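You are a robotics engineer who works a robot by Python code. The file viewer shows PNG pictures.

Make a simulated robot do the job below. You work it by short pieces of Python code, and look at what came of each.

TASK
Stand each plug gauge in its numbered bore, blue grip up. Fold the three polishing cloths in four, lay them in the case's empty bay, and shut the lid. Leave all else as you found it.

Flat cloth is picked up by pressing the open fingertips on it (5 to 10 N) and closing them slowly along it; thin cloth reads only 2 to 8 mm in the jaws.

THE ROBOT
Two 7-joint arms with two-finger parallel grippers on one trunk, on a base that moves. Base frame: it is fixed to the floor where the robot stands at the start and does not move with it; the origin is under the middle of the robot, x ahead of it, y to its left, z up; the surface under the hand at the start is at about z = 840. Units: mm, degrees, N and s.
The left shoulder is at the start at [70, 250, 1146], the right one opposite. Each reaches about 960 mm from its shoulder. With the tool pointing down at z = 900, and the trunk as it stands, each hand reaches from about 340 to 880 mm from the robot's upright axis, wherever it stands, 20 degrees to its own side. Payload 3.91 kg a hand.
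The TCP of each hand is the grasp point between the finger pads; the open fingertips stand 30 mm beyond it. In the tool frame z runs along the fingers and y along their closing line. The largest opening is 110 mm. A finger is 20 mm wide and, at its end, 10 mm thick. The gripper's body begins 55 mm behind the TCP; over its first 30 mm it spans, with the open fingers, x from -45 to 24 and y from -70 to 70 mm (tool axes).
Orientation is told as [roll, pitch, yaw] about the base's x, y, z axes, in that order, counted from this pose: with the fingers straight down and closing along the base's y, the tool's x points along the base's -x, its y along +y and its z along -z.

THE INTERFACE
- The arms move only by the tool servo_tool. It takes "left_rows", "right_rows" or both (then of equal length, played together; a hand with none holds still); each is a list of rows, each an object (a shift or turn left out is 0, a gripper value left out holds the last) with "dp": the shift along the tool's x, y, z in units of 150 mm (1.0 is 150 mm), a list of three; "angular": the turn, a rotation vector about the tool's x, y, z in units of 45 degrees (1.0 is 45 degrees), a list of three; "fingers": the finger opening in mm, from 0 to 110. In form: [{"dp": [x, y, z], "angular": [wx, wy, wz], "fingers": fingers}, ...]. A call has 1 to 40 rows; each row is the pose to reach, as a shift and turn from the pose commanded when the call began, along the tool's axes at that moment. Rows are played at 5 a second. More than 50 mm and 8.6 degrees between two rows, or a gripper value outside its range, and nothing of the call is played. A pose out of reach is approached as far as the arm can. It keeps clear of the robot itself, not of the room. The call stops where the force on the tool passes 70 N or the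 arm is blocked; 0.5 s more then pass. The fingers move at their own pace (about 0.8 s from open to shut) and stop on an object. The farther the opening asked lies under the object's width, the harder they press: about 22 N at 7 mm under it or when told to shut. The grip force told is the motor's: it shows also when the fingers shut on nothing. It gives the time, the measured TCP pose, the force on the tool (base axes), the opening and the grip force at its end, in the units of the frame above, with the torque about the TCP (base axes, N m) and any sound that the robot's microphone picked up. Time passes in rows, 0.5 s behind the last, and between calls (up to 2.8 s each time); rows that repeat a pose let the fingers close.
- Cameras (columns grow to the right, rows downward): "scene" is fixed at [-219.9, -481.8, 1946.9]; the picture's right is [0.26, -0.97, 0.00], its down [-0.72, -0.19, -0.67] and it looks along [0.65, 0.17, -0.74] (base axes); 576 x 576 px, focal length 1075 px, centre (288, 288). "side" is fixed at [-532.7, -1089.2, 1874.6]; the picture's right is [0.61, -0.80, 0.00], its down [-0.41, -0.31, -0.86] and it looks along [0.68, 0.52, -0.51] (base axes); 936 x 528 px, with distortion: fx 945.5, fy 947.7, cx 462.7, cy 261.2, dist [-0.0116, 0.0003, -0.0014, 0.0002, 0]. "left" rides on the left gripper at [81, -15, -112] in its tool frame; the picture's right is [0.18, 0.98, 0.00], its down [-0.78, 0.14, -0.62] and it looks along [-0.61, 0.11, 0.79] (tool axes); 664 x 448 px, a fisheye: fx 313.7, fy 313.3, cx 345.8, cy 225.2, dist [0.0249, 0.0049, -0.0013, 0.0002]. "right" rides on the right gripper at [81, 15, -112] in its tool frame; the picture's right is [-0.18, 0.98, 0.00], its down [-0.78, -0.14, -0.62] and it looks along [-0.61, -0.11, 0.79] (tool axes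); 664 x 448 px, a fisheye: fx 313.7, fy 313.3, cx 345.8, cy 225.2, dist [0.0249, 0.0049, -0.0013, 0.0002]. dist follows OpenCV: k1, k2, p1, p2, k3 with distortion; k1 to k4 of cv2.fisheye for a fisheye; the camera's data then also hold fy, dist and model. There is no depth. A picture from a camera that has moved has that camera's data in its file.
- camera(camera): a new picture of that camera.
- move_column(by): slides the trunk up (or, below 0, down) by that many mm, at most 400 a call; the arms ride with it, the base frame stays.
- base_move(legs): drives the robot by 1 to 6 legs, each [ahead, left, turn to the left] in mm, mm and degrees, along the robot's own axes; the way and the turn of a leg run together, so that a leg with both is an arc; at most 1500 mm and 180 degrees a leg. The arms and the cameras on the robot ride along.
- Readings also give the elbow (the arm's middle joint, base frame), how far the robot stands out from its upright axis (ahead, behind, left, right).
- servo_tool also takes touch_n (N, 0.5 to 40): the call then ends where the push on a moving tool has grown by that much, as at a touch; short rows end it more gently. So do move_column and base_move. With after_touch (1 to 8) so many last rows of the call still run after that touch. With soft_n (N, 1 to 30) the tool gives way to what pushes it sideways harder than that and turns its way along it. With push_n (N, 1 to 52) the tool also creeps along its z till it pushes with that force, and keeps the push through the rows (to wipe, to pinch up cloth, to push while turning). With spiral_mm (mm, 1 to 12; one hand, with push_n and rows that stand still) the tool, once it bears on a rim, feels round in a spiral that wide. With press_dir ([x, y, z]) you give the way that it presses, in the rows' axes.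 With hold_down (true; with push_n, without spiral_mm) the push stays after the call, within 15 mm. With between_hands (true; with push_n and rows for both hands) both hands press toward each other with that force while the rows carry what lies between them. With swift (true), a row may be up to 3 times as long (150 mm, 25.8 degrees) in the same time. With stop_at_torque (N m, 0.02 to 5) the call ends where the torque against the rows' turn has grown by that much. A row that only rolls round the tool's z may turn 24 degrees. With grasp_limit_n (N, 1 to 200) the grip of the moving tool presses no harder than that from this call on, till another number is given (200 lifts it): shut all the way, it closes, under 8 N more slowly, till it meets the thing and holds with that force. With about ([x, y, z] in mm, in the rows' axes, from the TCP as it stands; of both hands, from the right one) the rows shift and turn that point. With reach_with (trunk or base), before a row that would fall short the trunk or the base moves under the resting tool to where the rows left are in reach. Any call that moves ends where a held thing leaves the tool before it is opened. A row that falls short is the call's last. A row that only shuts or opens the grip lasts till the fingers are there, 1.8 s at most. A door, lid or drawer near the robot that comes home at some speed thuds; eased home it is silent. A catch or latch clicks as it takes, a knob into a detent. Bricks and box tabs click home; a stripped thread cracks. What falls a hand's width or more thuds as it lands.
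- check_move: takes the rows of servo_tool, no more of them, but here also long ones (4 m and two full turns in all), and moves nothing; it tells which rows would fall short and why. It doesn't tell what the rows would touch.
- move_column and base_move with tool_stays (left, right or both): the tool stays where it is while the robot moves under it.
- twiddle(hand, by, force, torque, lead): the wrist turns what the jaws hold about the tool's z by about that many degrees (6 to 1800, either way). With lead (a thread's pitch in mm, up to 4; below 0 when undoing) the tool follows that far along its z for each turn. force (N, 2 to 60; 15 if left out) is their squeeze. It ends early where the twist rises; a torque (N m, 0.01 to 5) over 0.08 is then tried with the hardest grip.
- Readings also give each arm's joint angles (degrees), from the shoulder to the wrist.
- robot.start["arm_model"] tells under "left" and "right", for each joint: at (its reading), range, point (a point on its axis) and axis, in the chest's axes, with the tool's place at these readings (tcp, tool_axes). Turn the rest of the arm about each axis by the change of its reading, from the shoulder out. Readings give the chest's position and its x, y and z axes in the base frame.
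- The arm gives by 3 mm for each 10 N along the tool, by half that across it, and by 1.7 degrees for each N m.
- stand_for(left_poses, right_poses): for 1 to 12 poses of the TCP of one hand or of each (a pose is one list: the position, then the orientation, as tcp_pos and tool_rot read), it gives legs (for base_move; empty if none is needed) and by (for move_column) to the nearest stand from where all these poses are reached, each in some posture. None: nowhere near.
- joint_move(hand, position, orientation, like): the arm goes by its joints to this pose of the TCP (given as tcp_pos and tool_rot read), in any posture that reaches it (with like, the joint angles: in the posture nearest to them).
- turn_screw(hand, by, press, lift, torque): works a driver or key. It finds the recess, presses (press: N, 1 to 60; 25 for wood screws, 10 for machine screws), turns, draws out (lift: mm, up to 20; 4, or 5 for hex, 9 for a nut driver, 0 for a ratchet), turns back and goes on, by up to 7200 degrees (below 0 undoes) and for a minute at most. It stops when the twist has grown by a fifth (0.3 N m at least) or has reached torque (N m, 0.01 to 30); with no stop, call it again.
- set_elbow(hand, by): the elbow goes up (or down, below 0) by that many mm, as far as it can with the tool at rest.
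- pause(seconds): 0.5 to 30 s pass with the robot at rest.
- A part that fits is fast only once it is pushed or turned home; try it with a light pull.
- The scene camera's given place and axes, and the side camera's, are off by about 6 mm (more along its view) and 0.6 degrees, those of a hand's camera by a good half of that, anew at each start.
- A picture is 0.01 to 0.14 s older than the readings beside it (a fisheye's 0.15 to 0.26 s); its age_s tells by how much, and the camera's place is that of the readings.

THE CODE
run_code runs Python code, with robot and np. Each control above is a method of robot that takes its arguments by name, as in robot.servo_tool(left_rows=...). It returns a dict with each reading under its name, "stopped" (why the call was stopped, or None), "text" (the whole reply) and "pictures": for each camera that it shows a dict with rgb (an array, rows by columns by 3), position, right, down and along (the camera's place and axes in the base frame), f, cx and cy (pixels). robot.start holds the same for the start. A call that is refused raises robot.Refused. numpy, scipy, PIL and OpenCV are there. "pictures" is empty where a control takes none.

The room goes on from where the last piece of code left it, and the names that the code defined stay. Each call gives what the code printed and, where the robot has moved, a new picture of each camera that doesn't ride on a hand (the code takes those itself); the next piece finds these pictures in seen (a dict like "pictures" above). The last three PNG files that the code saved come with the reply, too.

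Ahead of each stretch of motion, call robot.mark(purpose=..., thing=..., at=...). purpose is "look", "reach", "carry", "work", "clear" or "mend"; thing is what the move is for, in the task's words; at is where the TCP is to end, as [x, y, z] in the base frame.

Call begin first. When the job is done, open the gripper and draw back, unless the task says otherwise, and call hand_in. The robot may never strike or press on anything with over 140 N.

Request:
begin()

```text
The code runs in /workdir/runs/start0.
t: 0.0
left_tcp_pos: [547.5, -26.5, 1198.0]
left_tool_rot: [-0.1, 0.0, 0.3]
left_wrist_force: [0.0, 0.0, 0.0]
left_torque: [0.0, 0.0, 0.0]
left_width: 110.0
left_finger_force: 0.1
left_joint angles: [118.2, 13.0, -91.3, 84.2, -63.1, 97.4, -106.9]
left_elbow: [418.1, 320.1, 1331.9]
right_tcp_pos: [422.2, -547.9, 1178.5]
right_tool_rot: [0.3, -0.2, 0.2]
right_wrist_force: [0.0, 0.0, 0.0]
right_torque: [0.0, 0.0, 0.0]
right_width: 110.0
right_finger_force: 0.1
right_joint angles: [11.1, 114.1, 2.9, 103.4, 116.8, -97.5, 13.4]
right_elbow: [58.1, -615.0, 1311.1]
trunk travel left (down, up): [-581.0, 359.0]
robot x, y, heading: [5.1, 0.6, 0.3]
stands out: [590.0, 290.0, 380.0, 700.0]
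chest position: [3.7, -2.0, 1145.7]
chest axes: [[1.0, 0.0001, -0.0031], [0.0, 1.0, 0.0019], [0.0031, -0.0019, 1.0]]
at 0 s; pictures: scene, side
```

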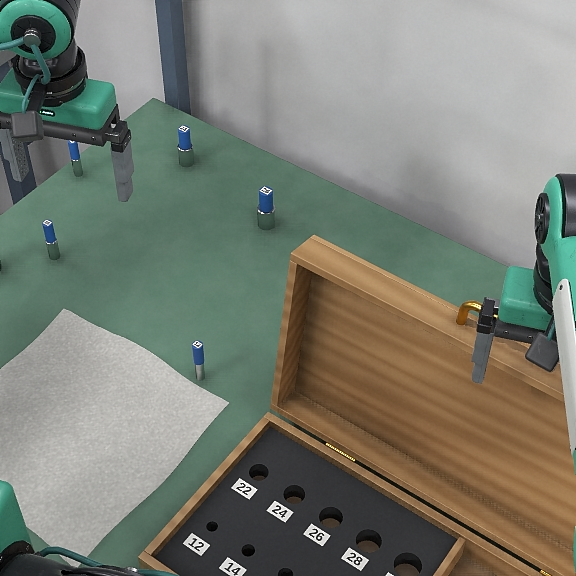

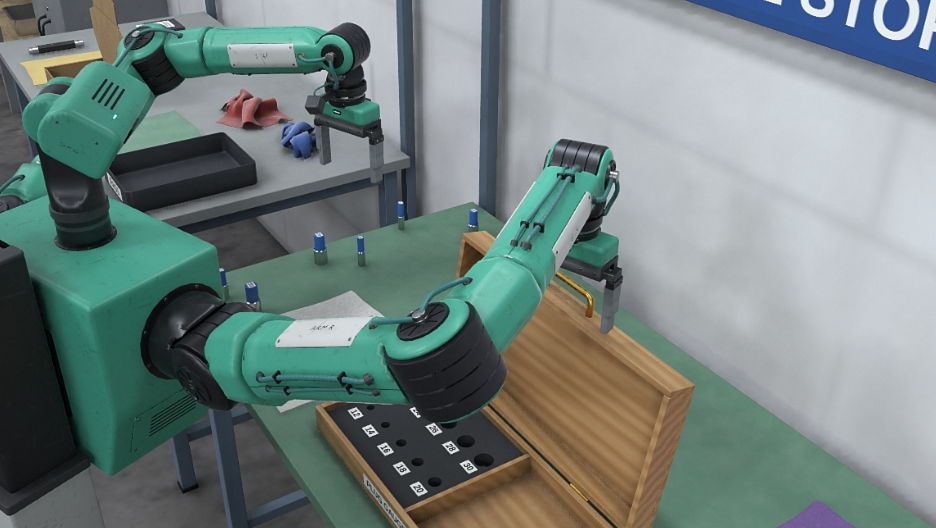

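```python
from PIL import Image
import cv2, json
print(robot.start.keys())
print(robot.start['arm_model'])
def save(p,name,scale=1):
    im=Image.fromarray(p['rgb'])
    if scale!=1: im=im.resize((int(im.width*scale),int(im.height*scale)),Image.LANCZOS)
    im.save(name)
P0={}
for c in ['left','right','scene','side']:
    r=robot.camera(camera=c)
    p=r['pictures'][c]; P0[c]=p
    print(c,{k:v for k,v in p.items() if k!='rgb'})
save(P0['left'],'l.png',2); save(P0['right'],'r.png',2); save(P0['side'],'s.png',2)
```

```text
dict_keys(['stopped', 'text', 't', 'left_tcp_pos', 'left_tool_rot', 'left_wrist_force', 'left_torque', 'left_width', 'left_finger_force', 'left_joint angles', 'left_elbow', 'right_tcp_pos', 'right_tool_rot', 'right_wrist_force', 'right_torque', 'right_width', 'right_finger_force', 'right_joint angles', 'right_elbow', 'trunk travel left (down, up)', 'robot x, y, heading', 'stands out', 'chest position', 'chest axes', 'pictures', 'arm_model'])
{'left': {'at': [118.23, 12.97, -91.26, 84.19, -63.14, 97.36, -106.93], 'range': [[-66.0, 170.0], [-23.0, 147.0], [-147.0, 147.0], [2.0, 144.0], [-164.0, 164.0], [-115.0, 115.0], [-172.0, 172.0]], 'point': [[66.4, 176.5, 0.2], [66.4, 252.1, 0.1], [169.3, 279.2, 55.6], [413.5, 322.8, 187.1], [464.8, 217.2, 212.2], [538.7, -20.9, 246.3], [539.1, -21.2, 191.3]], 'axis': [[0.0, -1.0, 0.0019], [-0.4757, 0.0016, 0.8796], [-0.8572, -0.2253, -0.4631], [0.4712, 0.0198, -0.8818], [-0.2936, 0.9463, -0.1356], [0.9549, 0.2969, 0.0046], [-0.0067, 0.0059, 1.0]], 'slides': [False, False, False, False, False, False, False], 'tcp': [540.0, -22.0, 56.3], 'tool_axes': [[-1.0, -0.006, -0.0066], [-0.006, 1.0, -0.0059], [0.0067, -0.0059, -1.0]]}, 'right': {'at': [11.09, 114.12, 2.95, 103.44, 116.78, -97.53, 13.43], 'range': [[-66.0, 170.0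], [-23.0, 147.0], [-147.0, 147.0], [2.0, 144.0], [-164.0, 164.0], [-115.0, 115.0], [-172.0, 172.0]], 'point': [[66.4, -172.3, 0.9], [66.4, -247.9, 1.0], [56.8, -357.3, 49.3], [53.9, -612.2, 166.8], [170.8, -602.3, 192.5], [412.9, -543.7, 227.9], [413.4, -543.6, 172.9]], 'axis': [[0.0, -1.0, 0.0019], [-0.9807, -0.0004, -0.1954], [-0.0799, -0.9119, 0.4025], [-0.2285, 0.4098, 0.8831], [0.9622, 0.2329, 0.1409], [0.235, -0.972, 0.0016], [0.01, 0.0008, -0.9999]], 'slides': [False, False, False, False, False, False, False], 'tcp': [414.8, -543.5, 37.9], 'tool_axes': [[-0.9999, -0.0029, -0.01], [-0.0029, 1.0, 0.0007], [0.01, 0.0008, -0.9999]]}}
left {'position': array([ 466.6,  -41.1, 1310.8]), 'right': array([-0.1854,  0.9827, -0.0018]), 'down': array([0.7739, 0.1471, 0.616 ]), 'along': array([ 0.6056,  0.1128, -0.7877]), 'f': 313.7, 'cx': 345.8, 'cy': 225.2, 'fy': 313.3, 'dist': array([ 0.0249,  0.0049, -0.0013,  0.0002]), 'model': 'fisheye', 'age_s': 0.199}
right {'position': array([ 340.3, -533. , 1290.2]), 'right': array([0.1739, 0.9847, 0.0058]), 'down': array([ 0.7734, -0.1403,  0.6182]), 'along': array([ 0.6096, -0.1031, -0.786 ]), 'f': 313.7, 'cx': 345.8, 'cy': 225.2, 'fy': 313.3, 'dist': array([ 0.0249,  0.0049, -0.0013,  0.0002]), 'model': 'fisheye', 'age_s': 0.199}
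scene {'position': array([-219.9, -481.8, 1946.9]), 'right': array([ 0.259 , -0.9659,  0.    ]), 'down': array([-0.7183, -0.1927, -0.6685]), 'along': array([ 0.6457,  0.1732, -0.7437]), 'f': 1074.8, 'cx': 288.0, 'cy': 288.0, 'age_s': 0.051}
side {'position': array([ -532.7, -1089.2,  1874.6]), 'right': array([ 0.6054, -0.7959,  0.    ]), 'down': array([-0.4061, -0.3089, -0.86  ]), 'along': array([ 0.6845,  0.5207, -0.5103]), 'f': 945.5, 'cx': 462.7, 'cy': 261.2, 'fy': 947.7, 'dist': array([-0.0116,  0.0003, -0.0014,  0.0002,  0.    ]), 'model': 'radial', 'age_s': 0.109}
at 0 s; pictures: l.png, r.png, s.png
```

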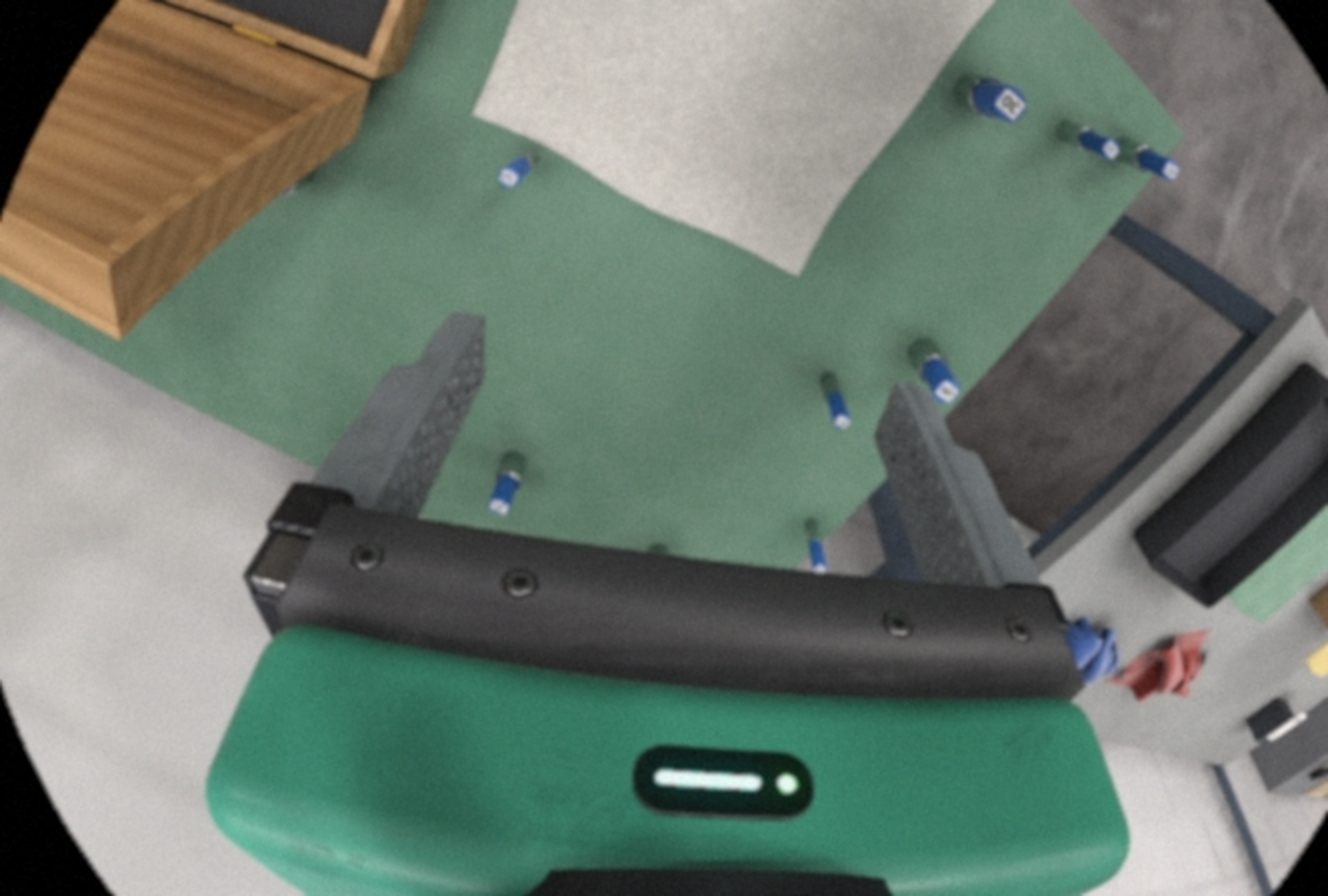

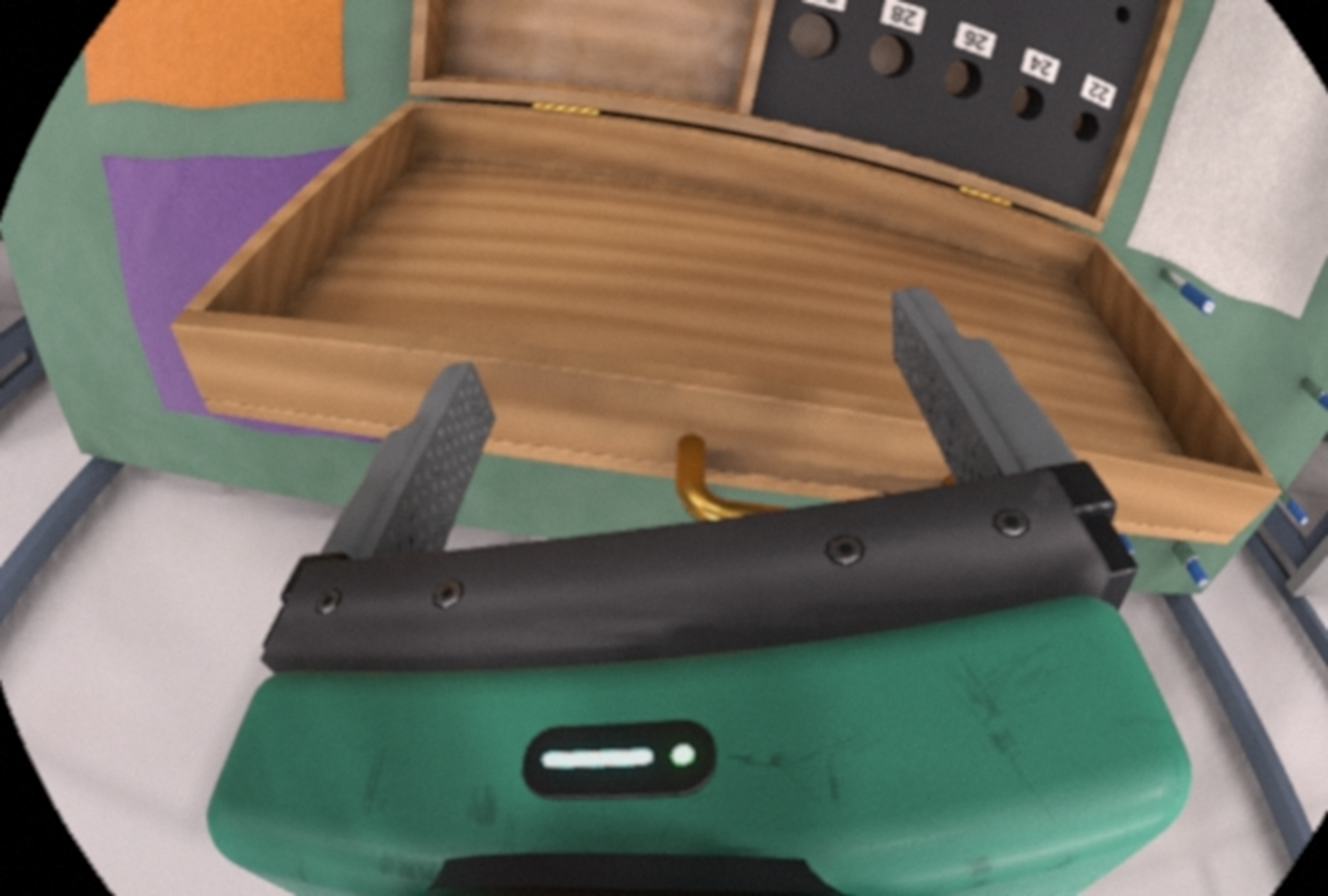

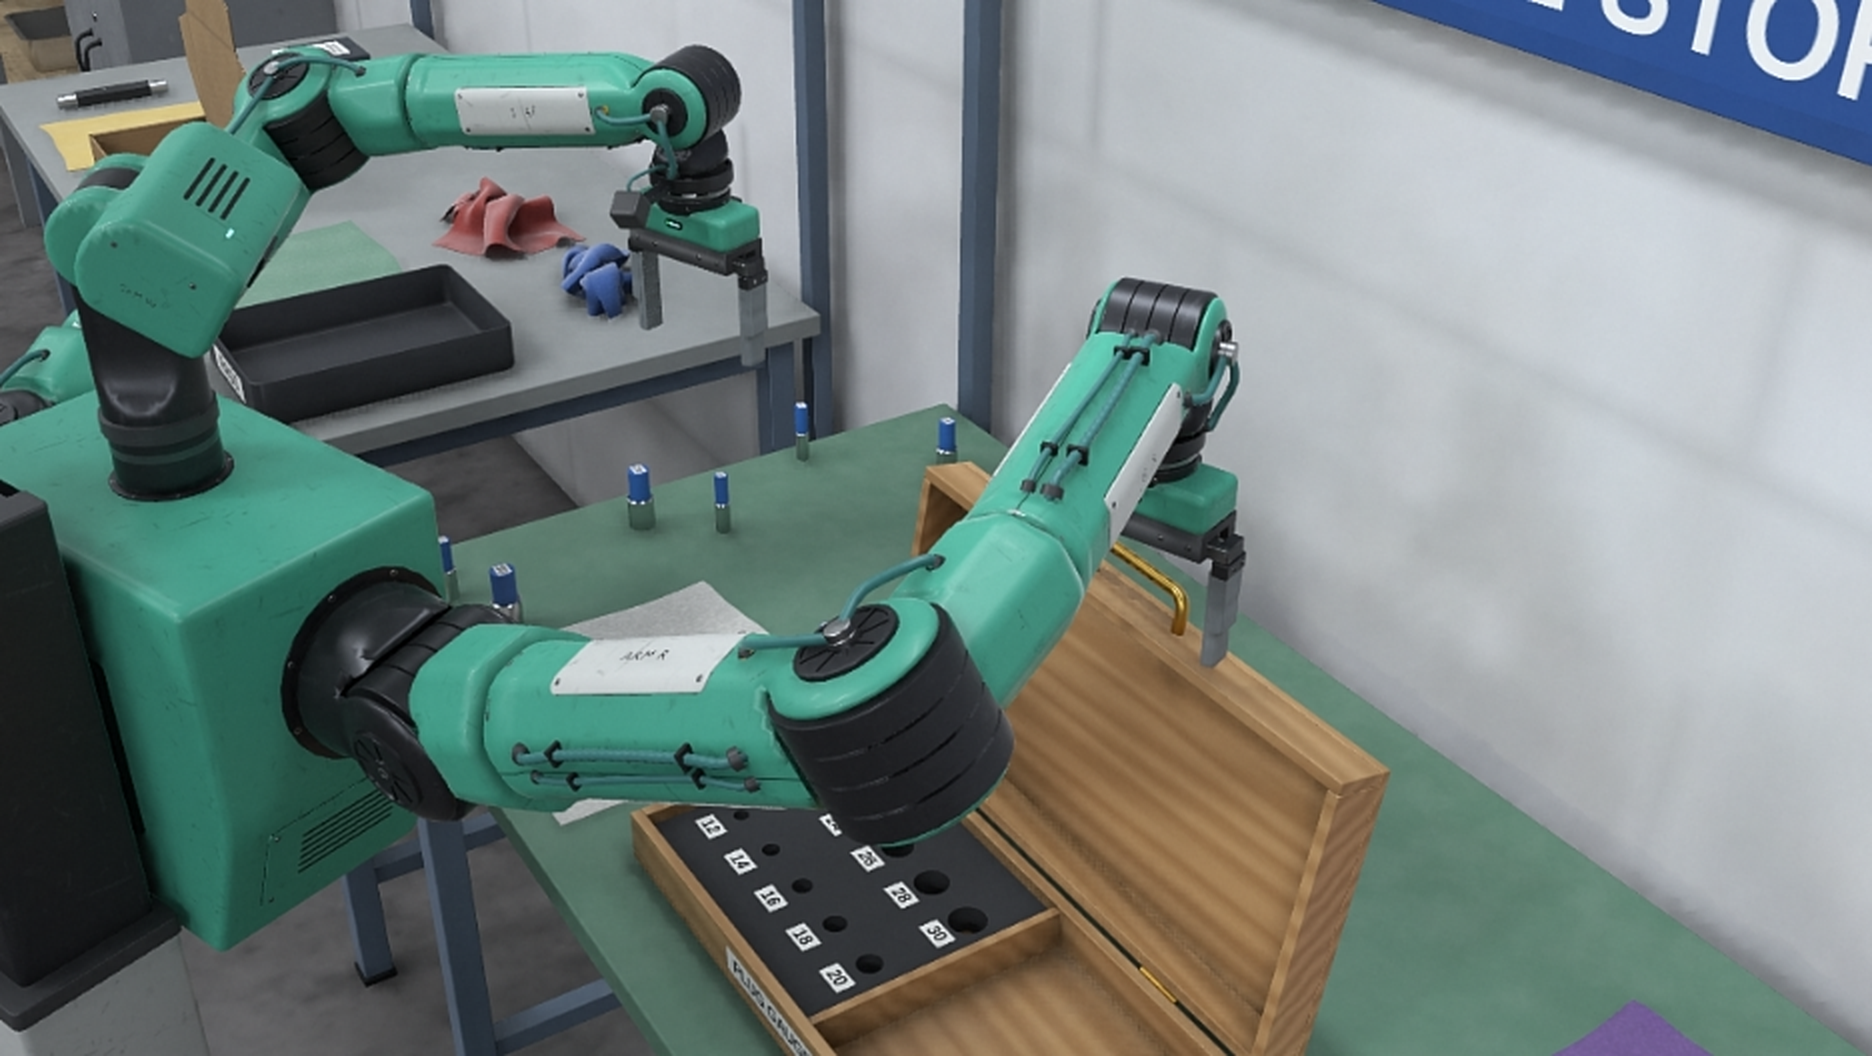

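```python
from scipy.spatial.transform import Rotation as Rot
def camR(p): 
    return np.array([p['right'],p['down'],p['along']],float)
def proj(p,X):
    X=np.asarray(X,float); sh=X.shape[:-1]
    C=(X.reshape(-1,3)-np.asarray(p['position']))@camR(p).T
    fx=p['f']; fy=p.get('fy',fx); m=p.get('model')
    if m=='fisheye':
        r=np.hypot(C[:,0],C[:,1]); th=np.arctan2(r,C[:,2]); k=p['dist']
        td=th*(1+k[0]*th**2+k[1]*th**4+k[2]*th**6+k[3]*th**8)
        s=td/np.maximum(r,1e-9); u=fx*C[:,0]*s+p['cx']; v=fy*C[:,1]*s+p['cy']
        bad=th>1.45; u[bad]=-1e4; v[bad]=-1e4
    else:
        x=C[:,0]/C[:,2]; y=C[:,1]/C[:,2]
        if m=='radial':
            k1,k2,p1,p2,k3=p['dist']; r2=x*x+y*y; a=1+k1*r2+k2*r2**2+k3*r2**3
            x,y=x*a+2*p1*x*y+p2*(r2+2*x*x), y*a+p1*(r2+2*y*y)+2*p2*x*y
        u=fx*x+p['cx']; v=fy*y+p['cy']; bad=C[:,2]<1; u[bad]=-1e4; v[bad]=-1e4
    return np.stack([u,v],-1).reshape(sh+(2,))
def ray(p,u,v):
    fx=p['f']; fy=p.get('fy',fx); m=p.get('model')
    x=(u-p['cx'])/fx; y=(v-p['cy'])/fy
    if m=='fisheye':
        td=np.hypot(x,y); th=td; k=p['dist']
        for _ in range(30): th=td/(1+k[0]*th**2+k[1]*th**4+k[2]*th**6+k[3]*th**8)
        d=np.array([x/max(td,1e-9)*np.sin(th),y/max(td,1e-9)*np.sin(th),np.cos(th)])
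    else:
        if m=='radial':
            x,y=cv2.undistortPoints(np.array([[[u,v]]],float),np.array([[fx,0,p['cx']],[0,fy,p['cy']],[0,0,1]]),np.array(p['dist']))[0,0]
        d=np.array([x,y,1.])
    d=camR(p).T@d
    return d/np.linalg.norm(d)
def onz(p,u,v,z):
    d=ray(p,u,v); o=np.asarray(p['position'],float); return o+d*(z-o[2])/d[2]
def tri(obs):
    A=np.zeros((3,3)); b=np.zeros(3); L=[]
    for p,u,v in obs:
        d=ray(p,u,v); o=np.asarray(p['position'],float); M=np.eye(3)-np.outer(d,d); A+=M; b+=M@o; L.append((M,o))
    X=np.linalg.solve(A,b)
    return X,[round(float(np.linalg.norm(M@(X-o))),1) for M,o in L]
def ortho(p,z,x0,x1,y0,y1,s=1.0,grid=100):
    # image up = +x, image left = +y
    xs=np.arange(x1,x0,-1/s); ys=np.arange(y1,y0,-1/s)
    X,Y=np.meshgrid(xs,ys,indexing='ij')
    uv=proj(p,np.stack([X,Y,np.full_like(X,z)],-1)).astype(np.float32)
    im=cv2.remap(p['rgb'],uv[...,0],uv[...,1],cv2.INTER_CUBIC)
    im=np.ascontiguousarray(im)
    if grid:
        ov=im.copy()
        for x in np.arange(np.ceil(x0/grid)*grid,x1,grid):
            r=int(round((x1-x)*s)); cv2.line(ov,(0,r),(im.shape[1],r),(255,255,0),1); cv2.putText(im,str(int(x)),(2,r-2),0,0.4,(255,0,0),1); cv2.putText(ov,str(int(x)),(2,r-2),0,0.4,(255,0,0),1)
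        for y in np.arange(np.ceil(y0/grid)*grid,y1,grid):
            c=int(round((y1-y)*s)); cv2.line(ov,(c,0),(c,im.shape[0]),(255,255,0),1); cv2.putText(im,str(int(y)),(c+2,12),0,0.4,(255,0,0),1); cv2.putText(ov,str(int(y)),(c+2,12),0,0.4,(255,0,0),1)
        im=cv2.addWeighted(ov,0.35,im,0.65,0)
    return im
def sv(im,name): Image.fromarray(im).save(name)
a=[ortho(P0[c],840,-300,1200,-1500,700,0.42) for c in ['scene','side','left','right']]
sv(np.vstack([np.hstack(a[:2]),np.hstack(a[2:])]),'o.png')
save(P0['scene'],'sc.png',2.5)
```

```text
at 0 s; pictures: o.png, sc.png
```

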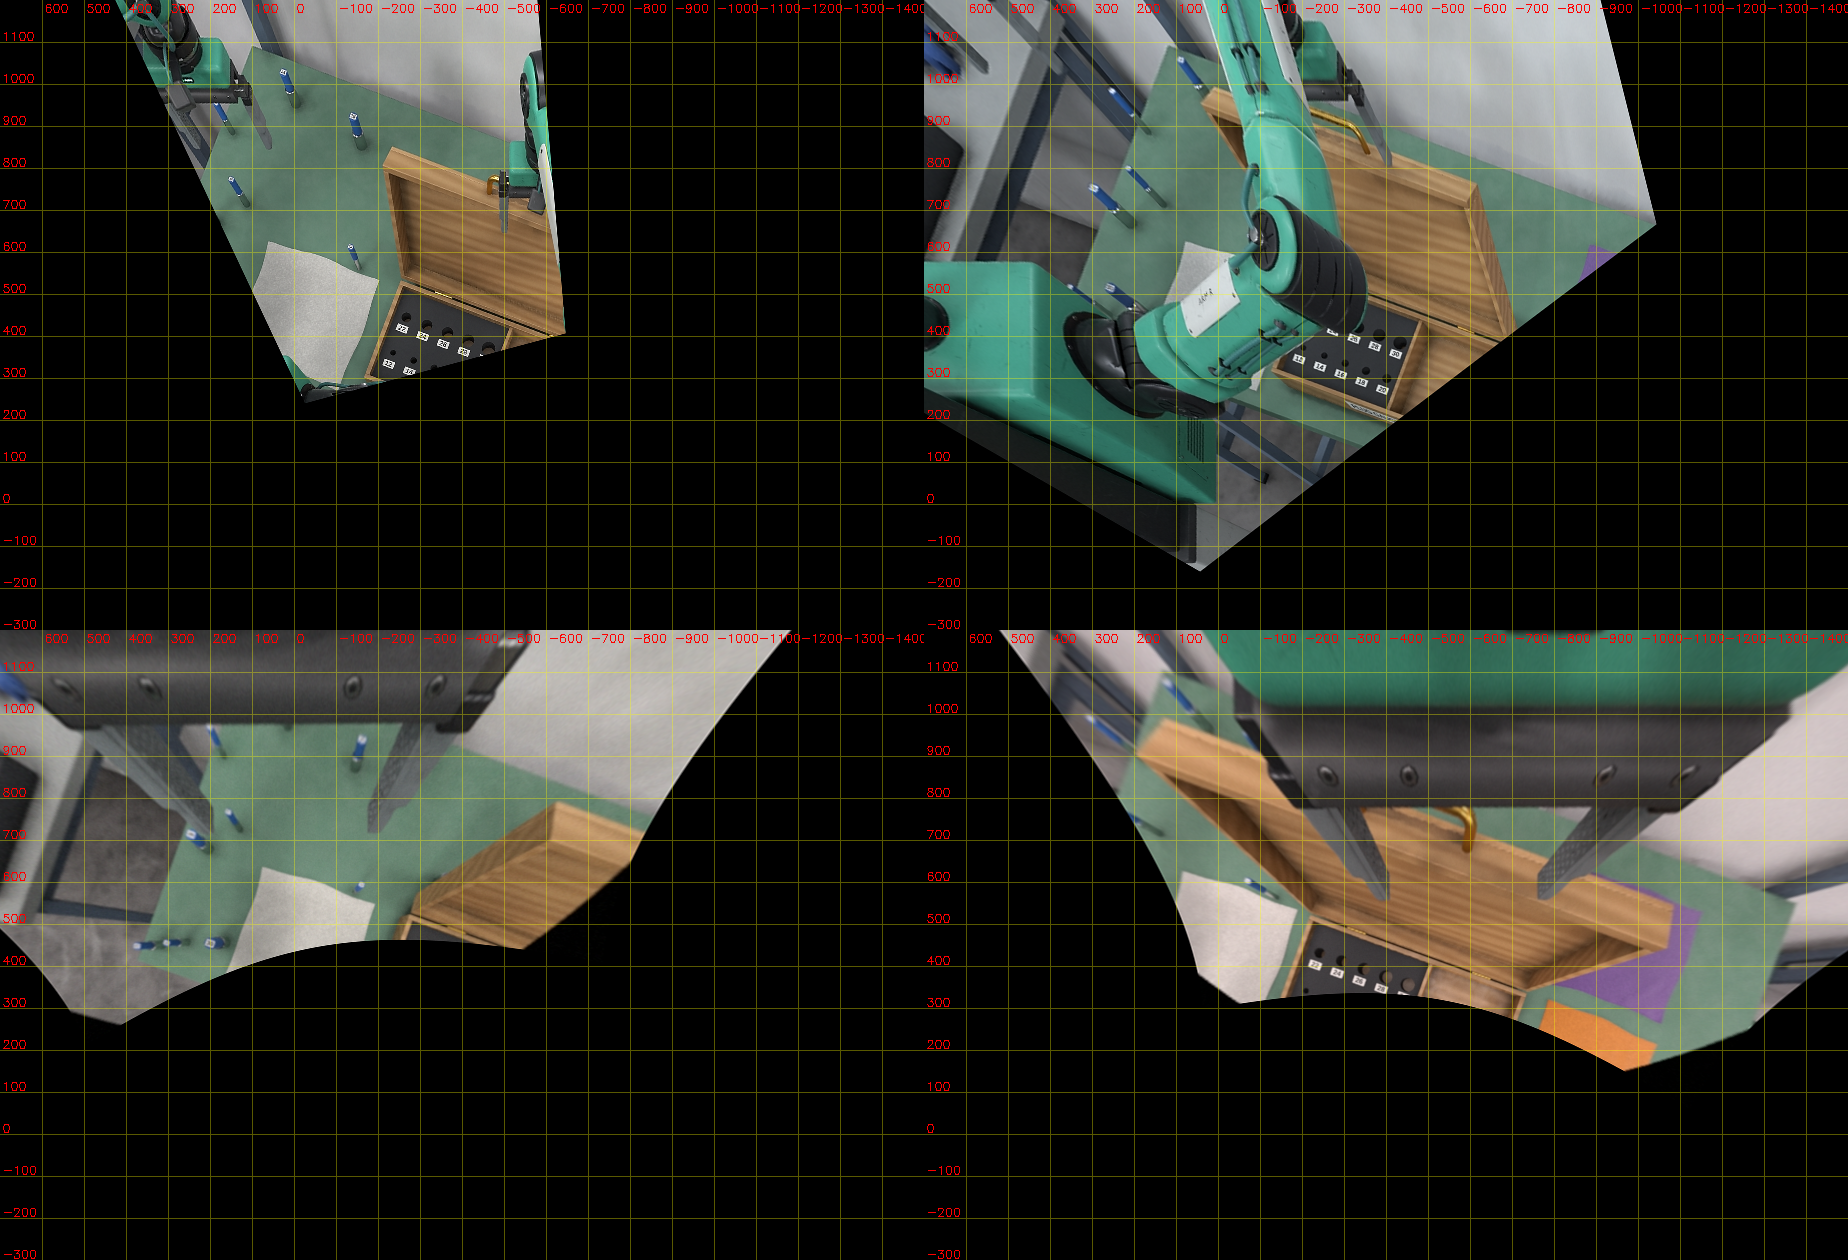

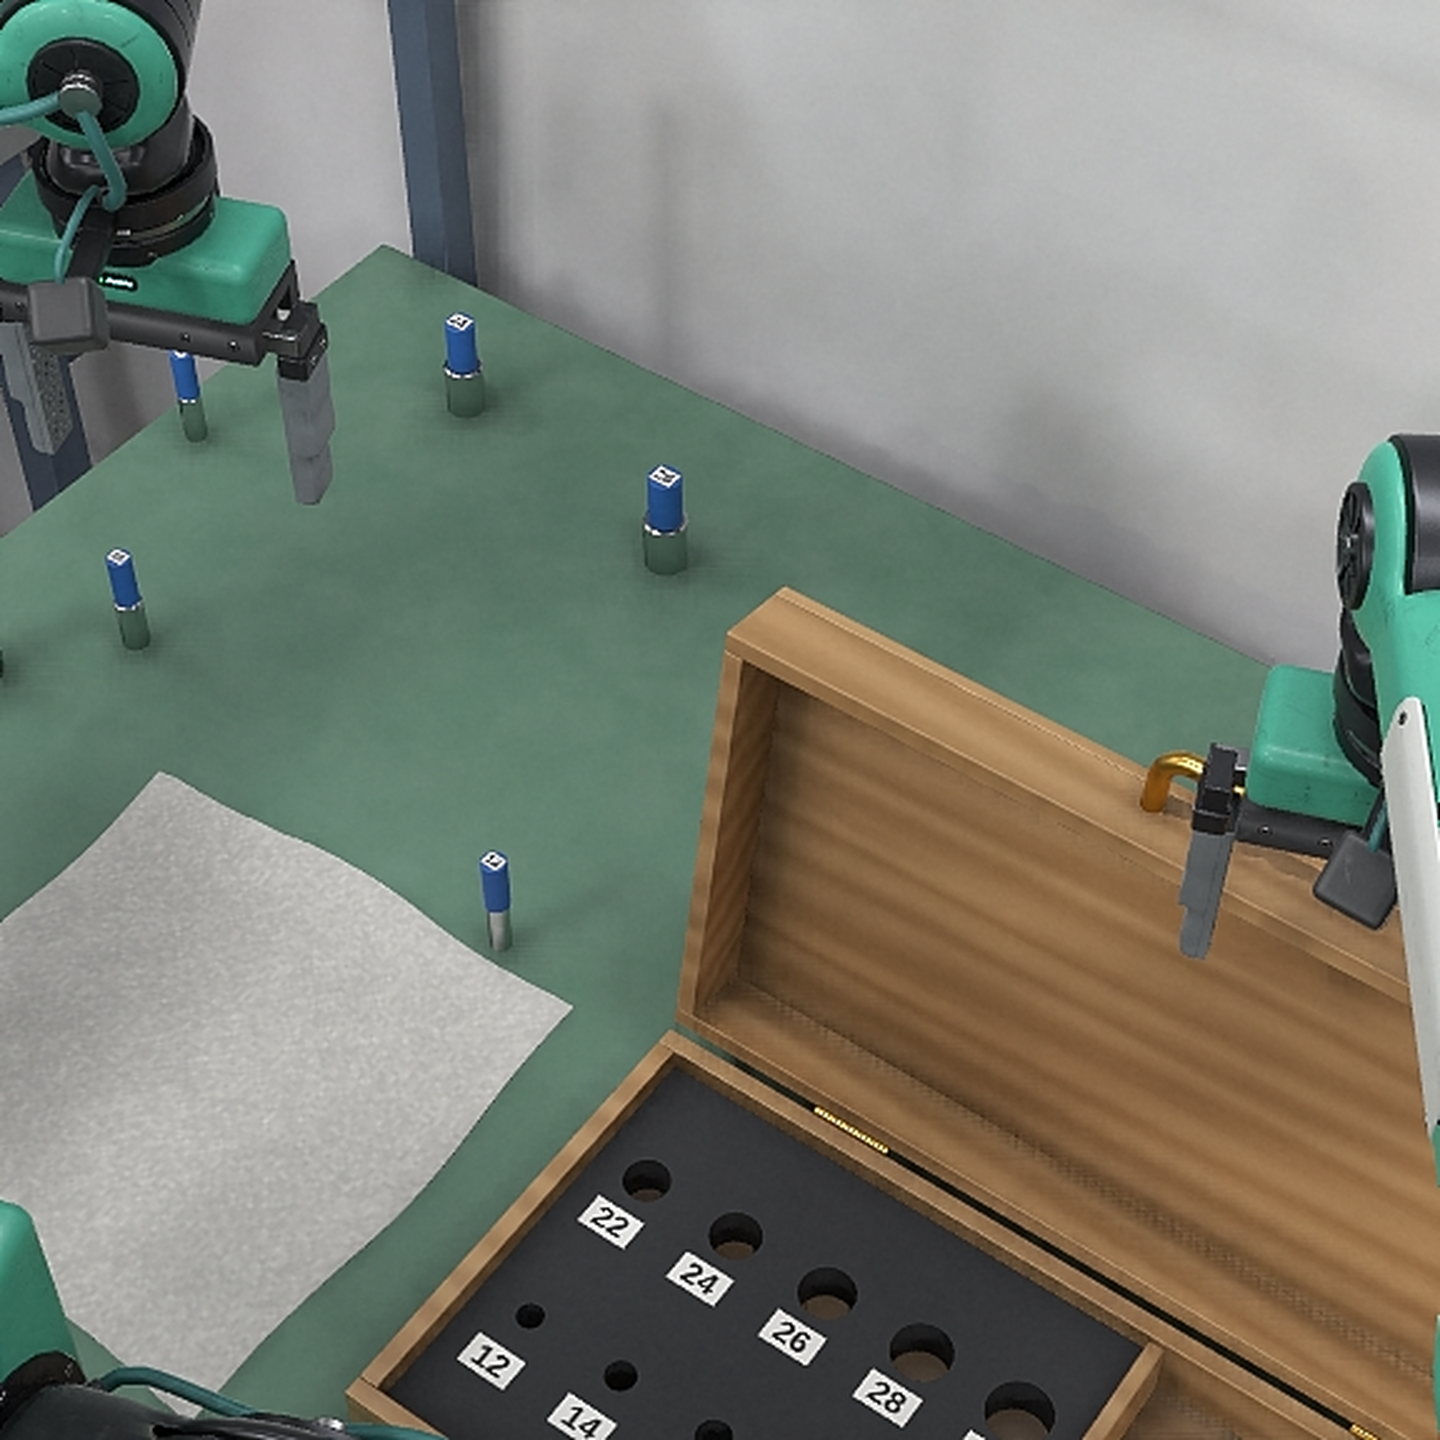

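```python
def crop(p,u,v,h=30,s=6,mark=None,w=None):
    w=w or h
    im=p['rgb'] if isinstance(p,dict) else p
    M=np.array([[s,0,-(u-w)*s],[0,s,-(v-h)*s]],float)
    o=cv2.warpAffine(im,M,(int(2*w*s),int(2*h*s)),flags=cv2.INTER_CUBIC)
    if mark is not None:
        for a,b in mark:
            c=(int(round((a-u+w)*s)),int(round((b-v+h)*s))); cv2.drawMarker(o,c,(255,0,0),cv2.MARKER_CROSS,9,1)
    return o
def tile(ims,n):
    h=max(i.shape[0] for i in ims); w=max(i.shape[1] for i in ims)
    ims=[np.pad(i,((0,h-i.shape[0]),(0,w-i.shape[1]),(0,0))) for i in ims]
    while len(ims)%n: ims.append(np.zeros_like(ims[0]))
    return np.vstack([np.hstack(ims[i:i+n]) for i in range(0,len(ims),n)])
def avgpic(c,n=6):
    ps=[robot.camera(camera=c)['pictures'][c] for _ in range(n)]
    p=dict(ps[-1]); p['rgb']=np.mean([q['rgb'].astype(float) for q in ps],0).round().astype(np.uint8); return p
A0={c:avgpic(c,5) for c in ['scene','side','left','right']}
print(robot.camera(camera='scene')['text'])
S=A0['scene'];D=A0['side'];L=A0['left'];R=A0['right']
sv(tile([crop(S,u,v,25,9) for u,v in [(198,358),(266,206),(185,146),(75,158),(50,240)]]+[crop(D,u,v,25,9) for u,v in [(320,248),(361,250),(401,215),(473,222),(251,294),(223,282)]],4),'a.png')
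sv(tile([crop(L,u,v,25,9) for u,v in [(258,84),(147,92),(253,242),(408,272),(418,200),(467,185),(497,50),(545,70),(575,79)]],4),'b.png')
```

```text
taken
at 0 s; pictures: a.png, b.png
```

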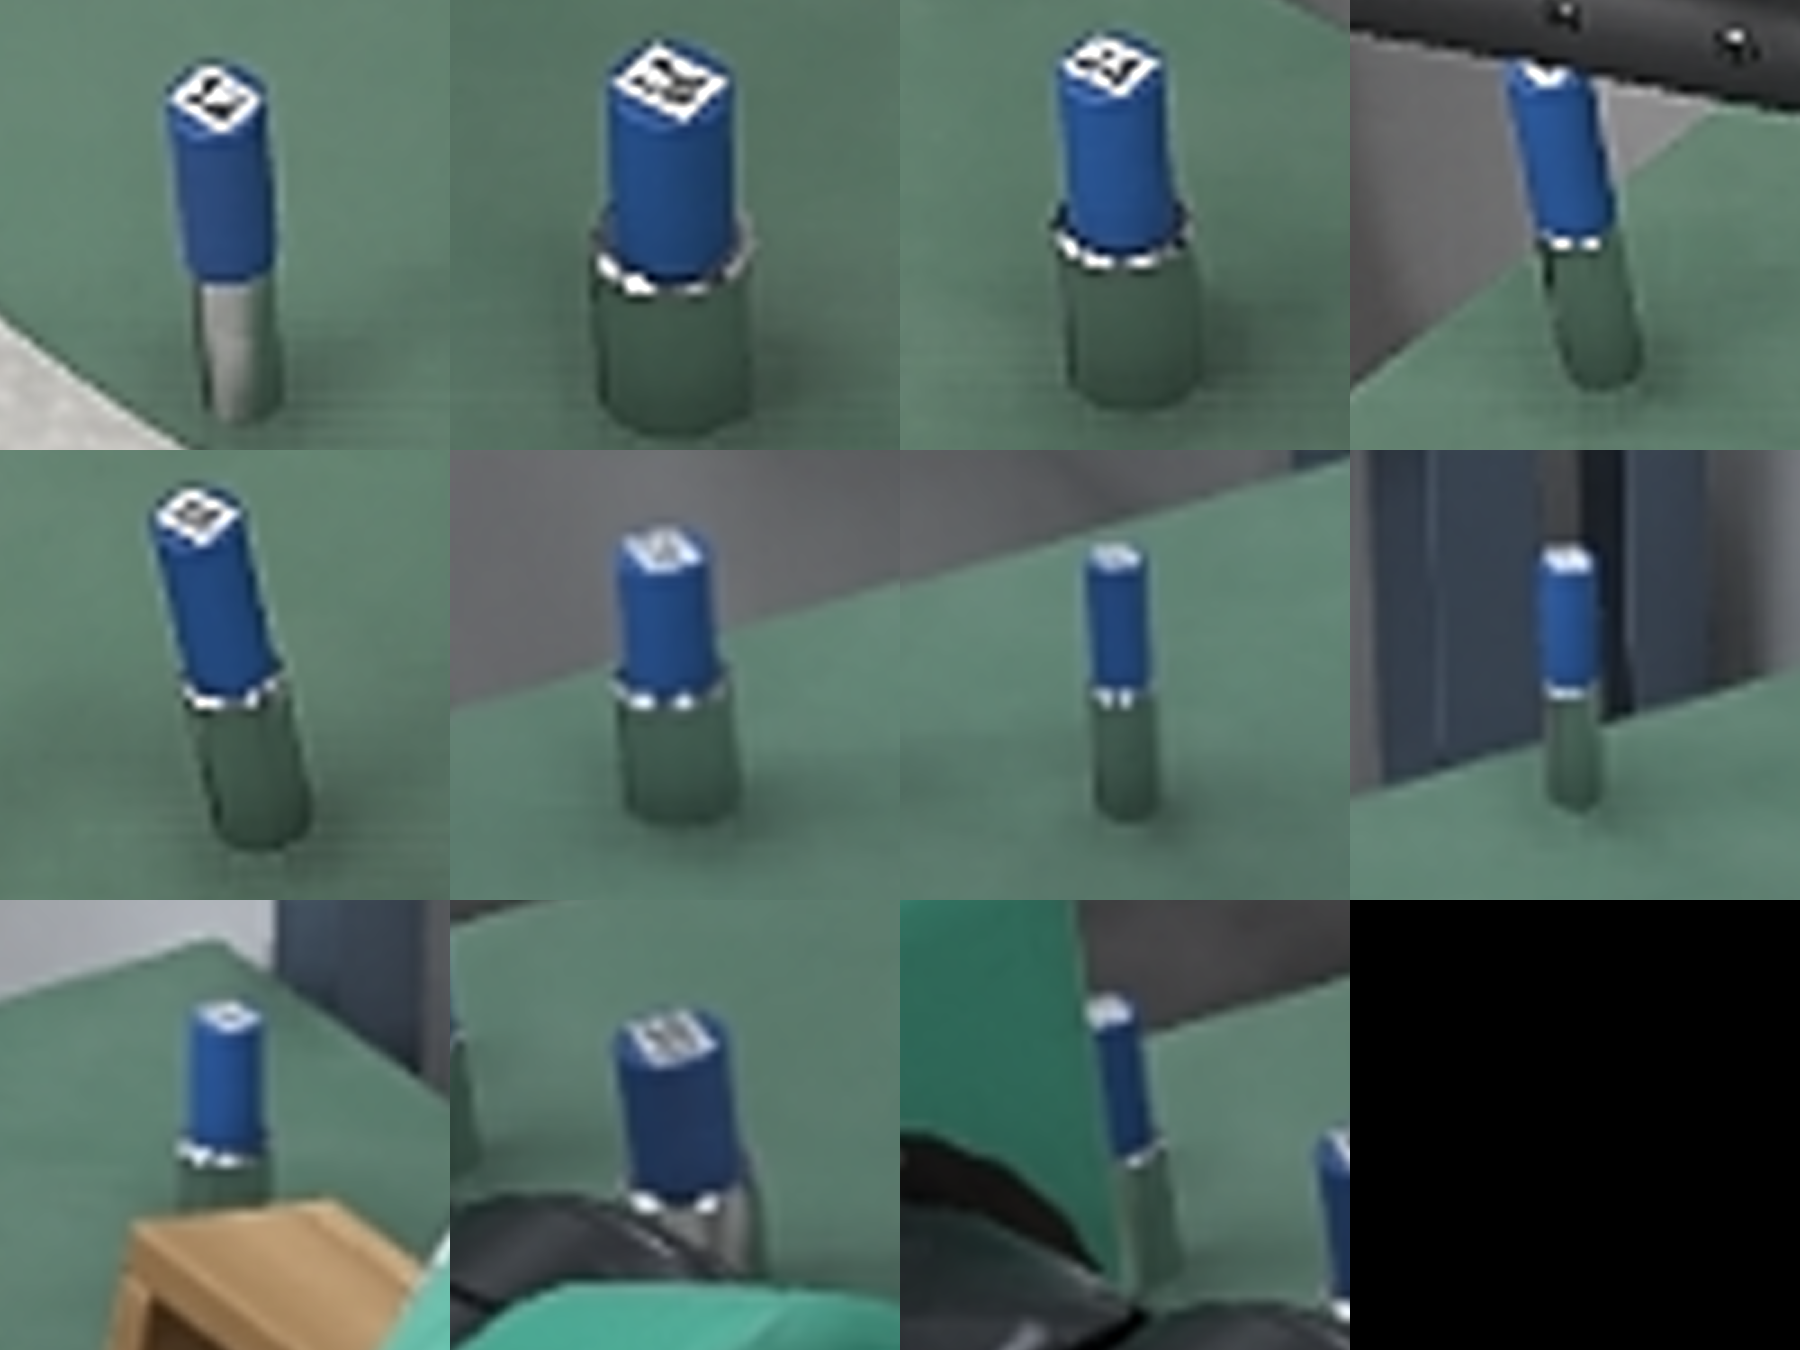

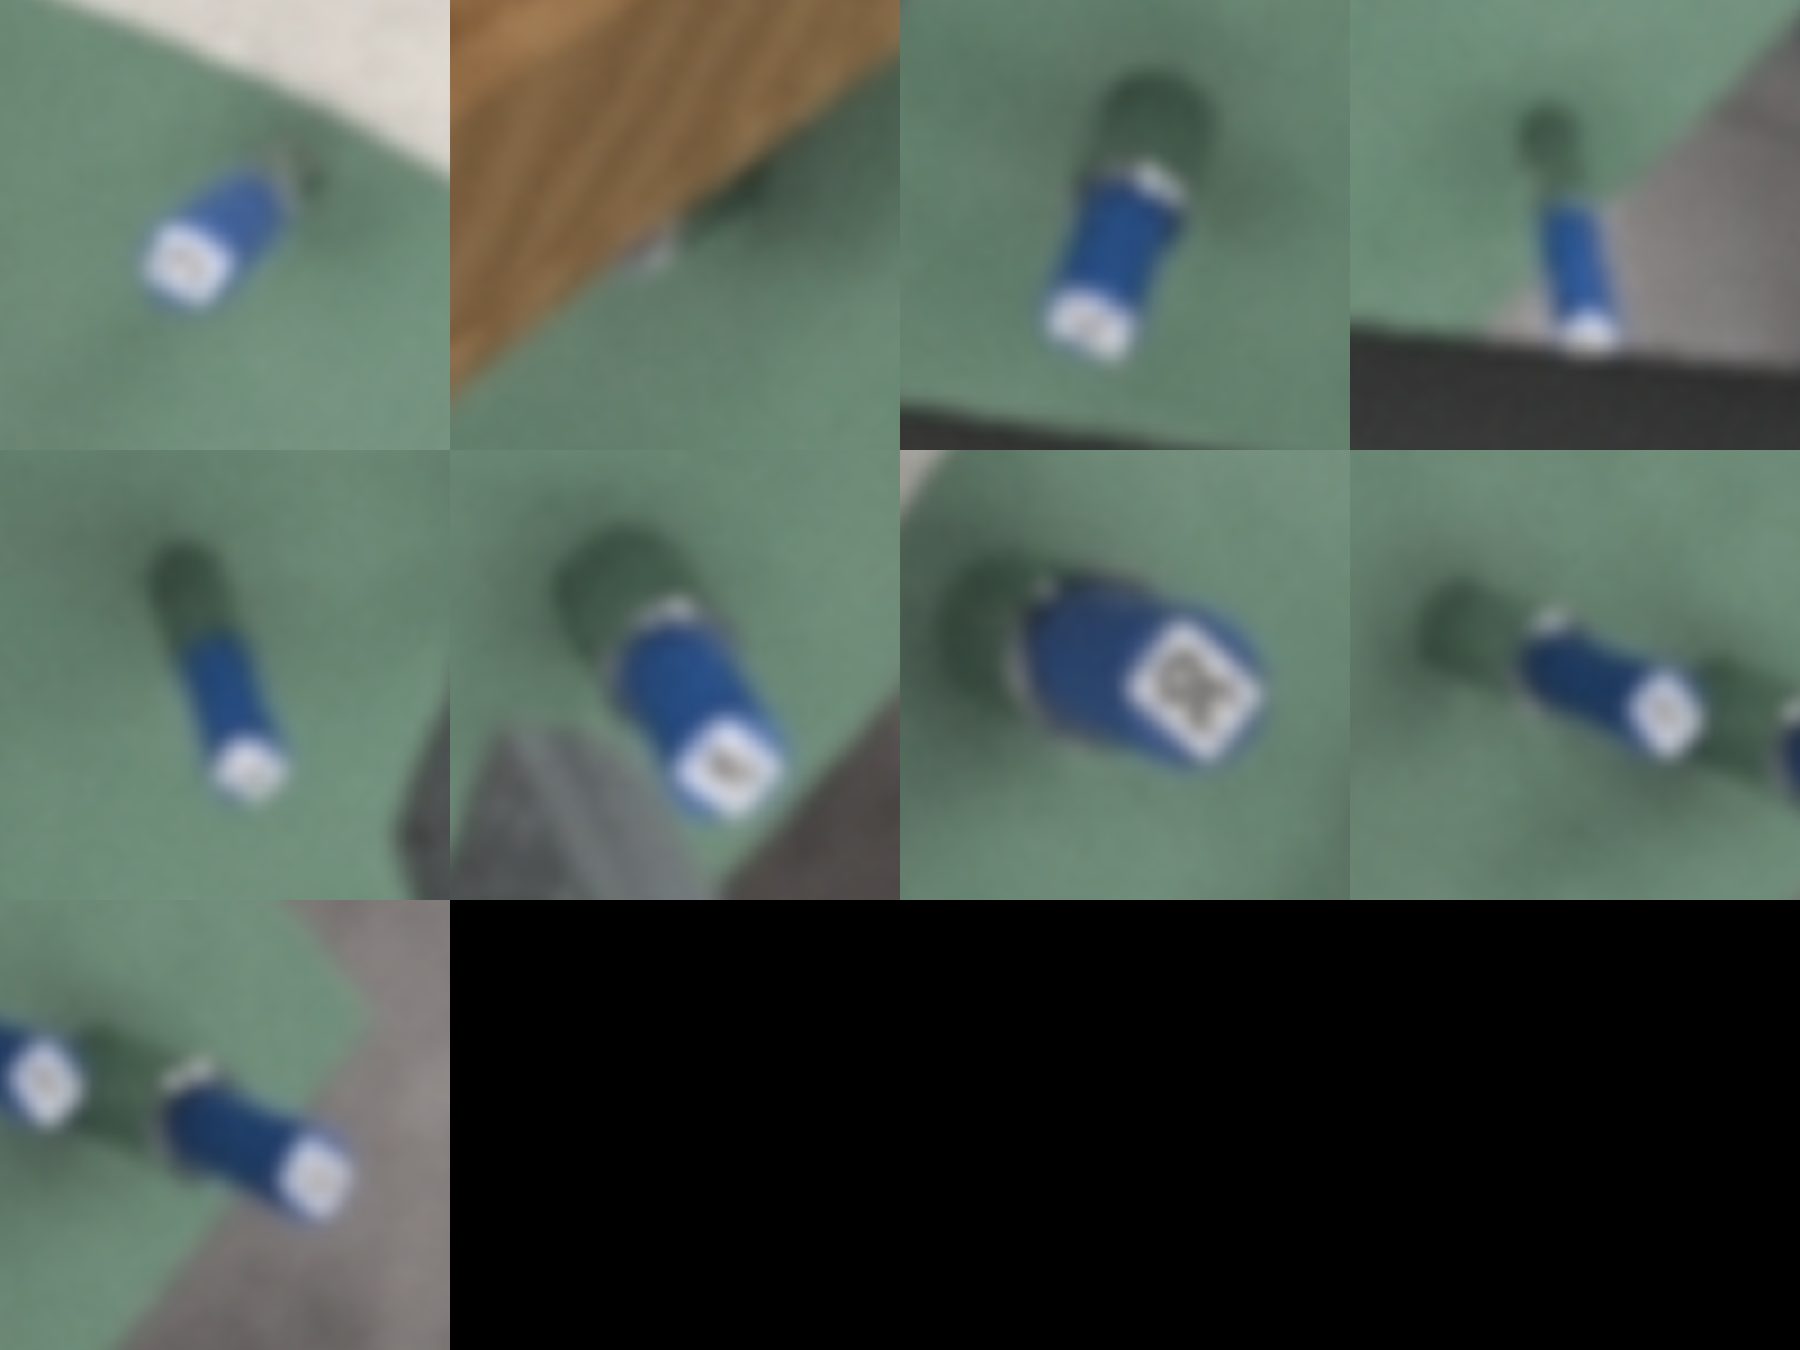

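```python
np.set_printoptions(precision=1,suppress=True,linewidth=160)
obs={'A':[(S,197.0,343.8),(L,253.9,88.2)],'B':[(S,265.4,190.0),(L,249.1,252.9)],'C':[(S,183.3,128.3),(D,473.3,210)],
'D':[(S,71.7,140.8),(D,400.1,202.0),(L,409.4,283.9)],'E':[(S,46.9,222.2),(D,359.9,236.9),(L,420.7,210.3)],
'F':[(D,318.3,234.0),(L,472.9,195.1)],'G':[(D,250.6,284.3),(L,504.4,51.7)],'H':[(D,221.3,269.4),(L,555,74.1)]}
for k,o in obs.items(): print(k,*tri(o),[onz(p,u,v,905) for p,u,v in o])
print('I',onz(L,585,84.8,905)); print('J',onz(L,143.7,95.3,905),onz(L,143.7,95.3,875),onz(L,157,88,840))
sv(tile([crop(S,290,440,145,3.2,w=290),crop(D,540,380,145,3.2,w=290)],1),'a.png')
sv(crop(R,332,150,150,2.8,w=332),'b.png')
```

```text
A [ 581.9 -147.9  884.1] [1.1, 1.1] [array([ 565.1, -153.9,  905. ]), array([ 577.1, -143.4,  905. ])]
B [ 893.4 -150.3  878.2] [6.0, 6.0] [array([ 857.1, -159.7,  905. ]), array([ 874.9, -144.7,  905. ])]
C [919.9 -15.8 933.1] [3.1, 3.1] [array([955.9,  -3.3, 905. ]), array([958.2,  15.5, 905. ])]
D [876.5 151.8 917.9] [10.3, 4.8, 9.4] [array([885.6, 147.6, 905. ]), array([889.6, 169.4, 905. ]), array([900.1, 167.9, 905. ])]
E [717.2 123.3 908. ] [9.8, 7.0, 7.0] [array([716.4, 113.7, 905. ]), array([716.5, 132.4, 905. ]), array([726.1, 129.9, 905. ])]
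F [678.4 210.9 902.5] [4.3, 4.3] [array([672.5, 210.8, 905. ]), array([680. , 206.2, 905. ])]
G [454.4 172.7 901.5] [4.1, 4.1] [array([450.2, 173.3, 905. ]), array([456.8, 167.1, 905. ])]
H [456.  262.3 901.5] [2.8, 2.8] [array([452.6, 261.6, 905. ]), array([457.4, 256.6, 905. ])]
I [451.3 317.4 905. ]
J [ 598.9 -313.7  905. ] [ 608.7 -333.9  875. ] [ 606.3 -329.3  840. ]
at 0 s; pictures: a.png, b.png
```

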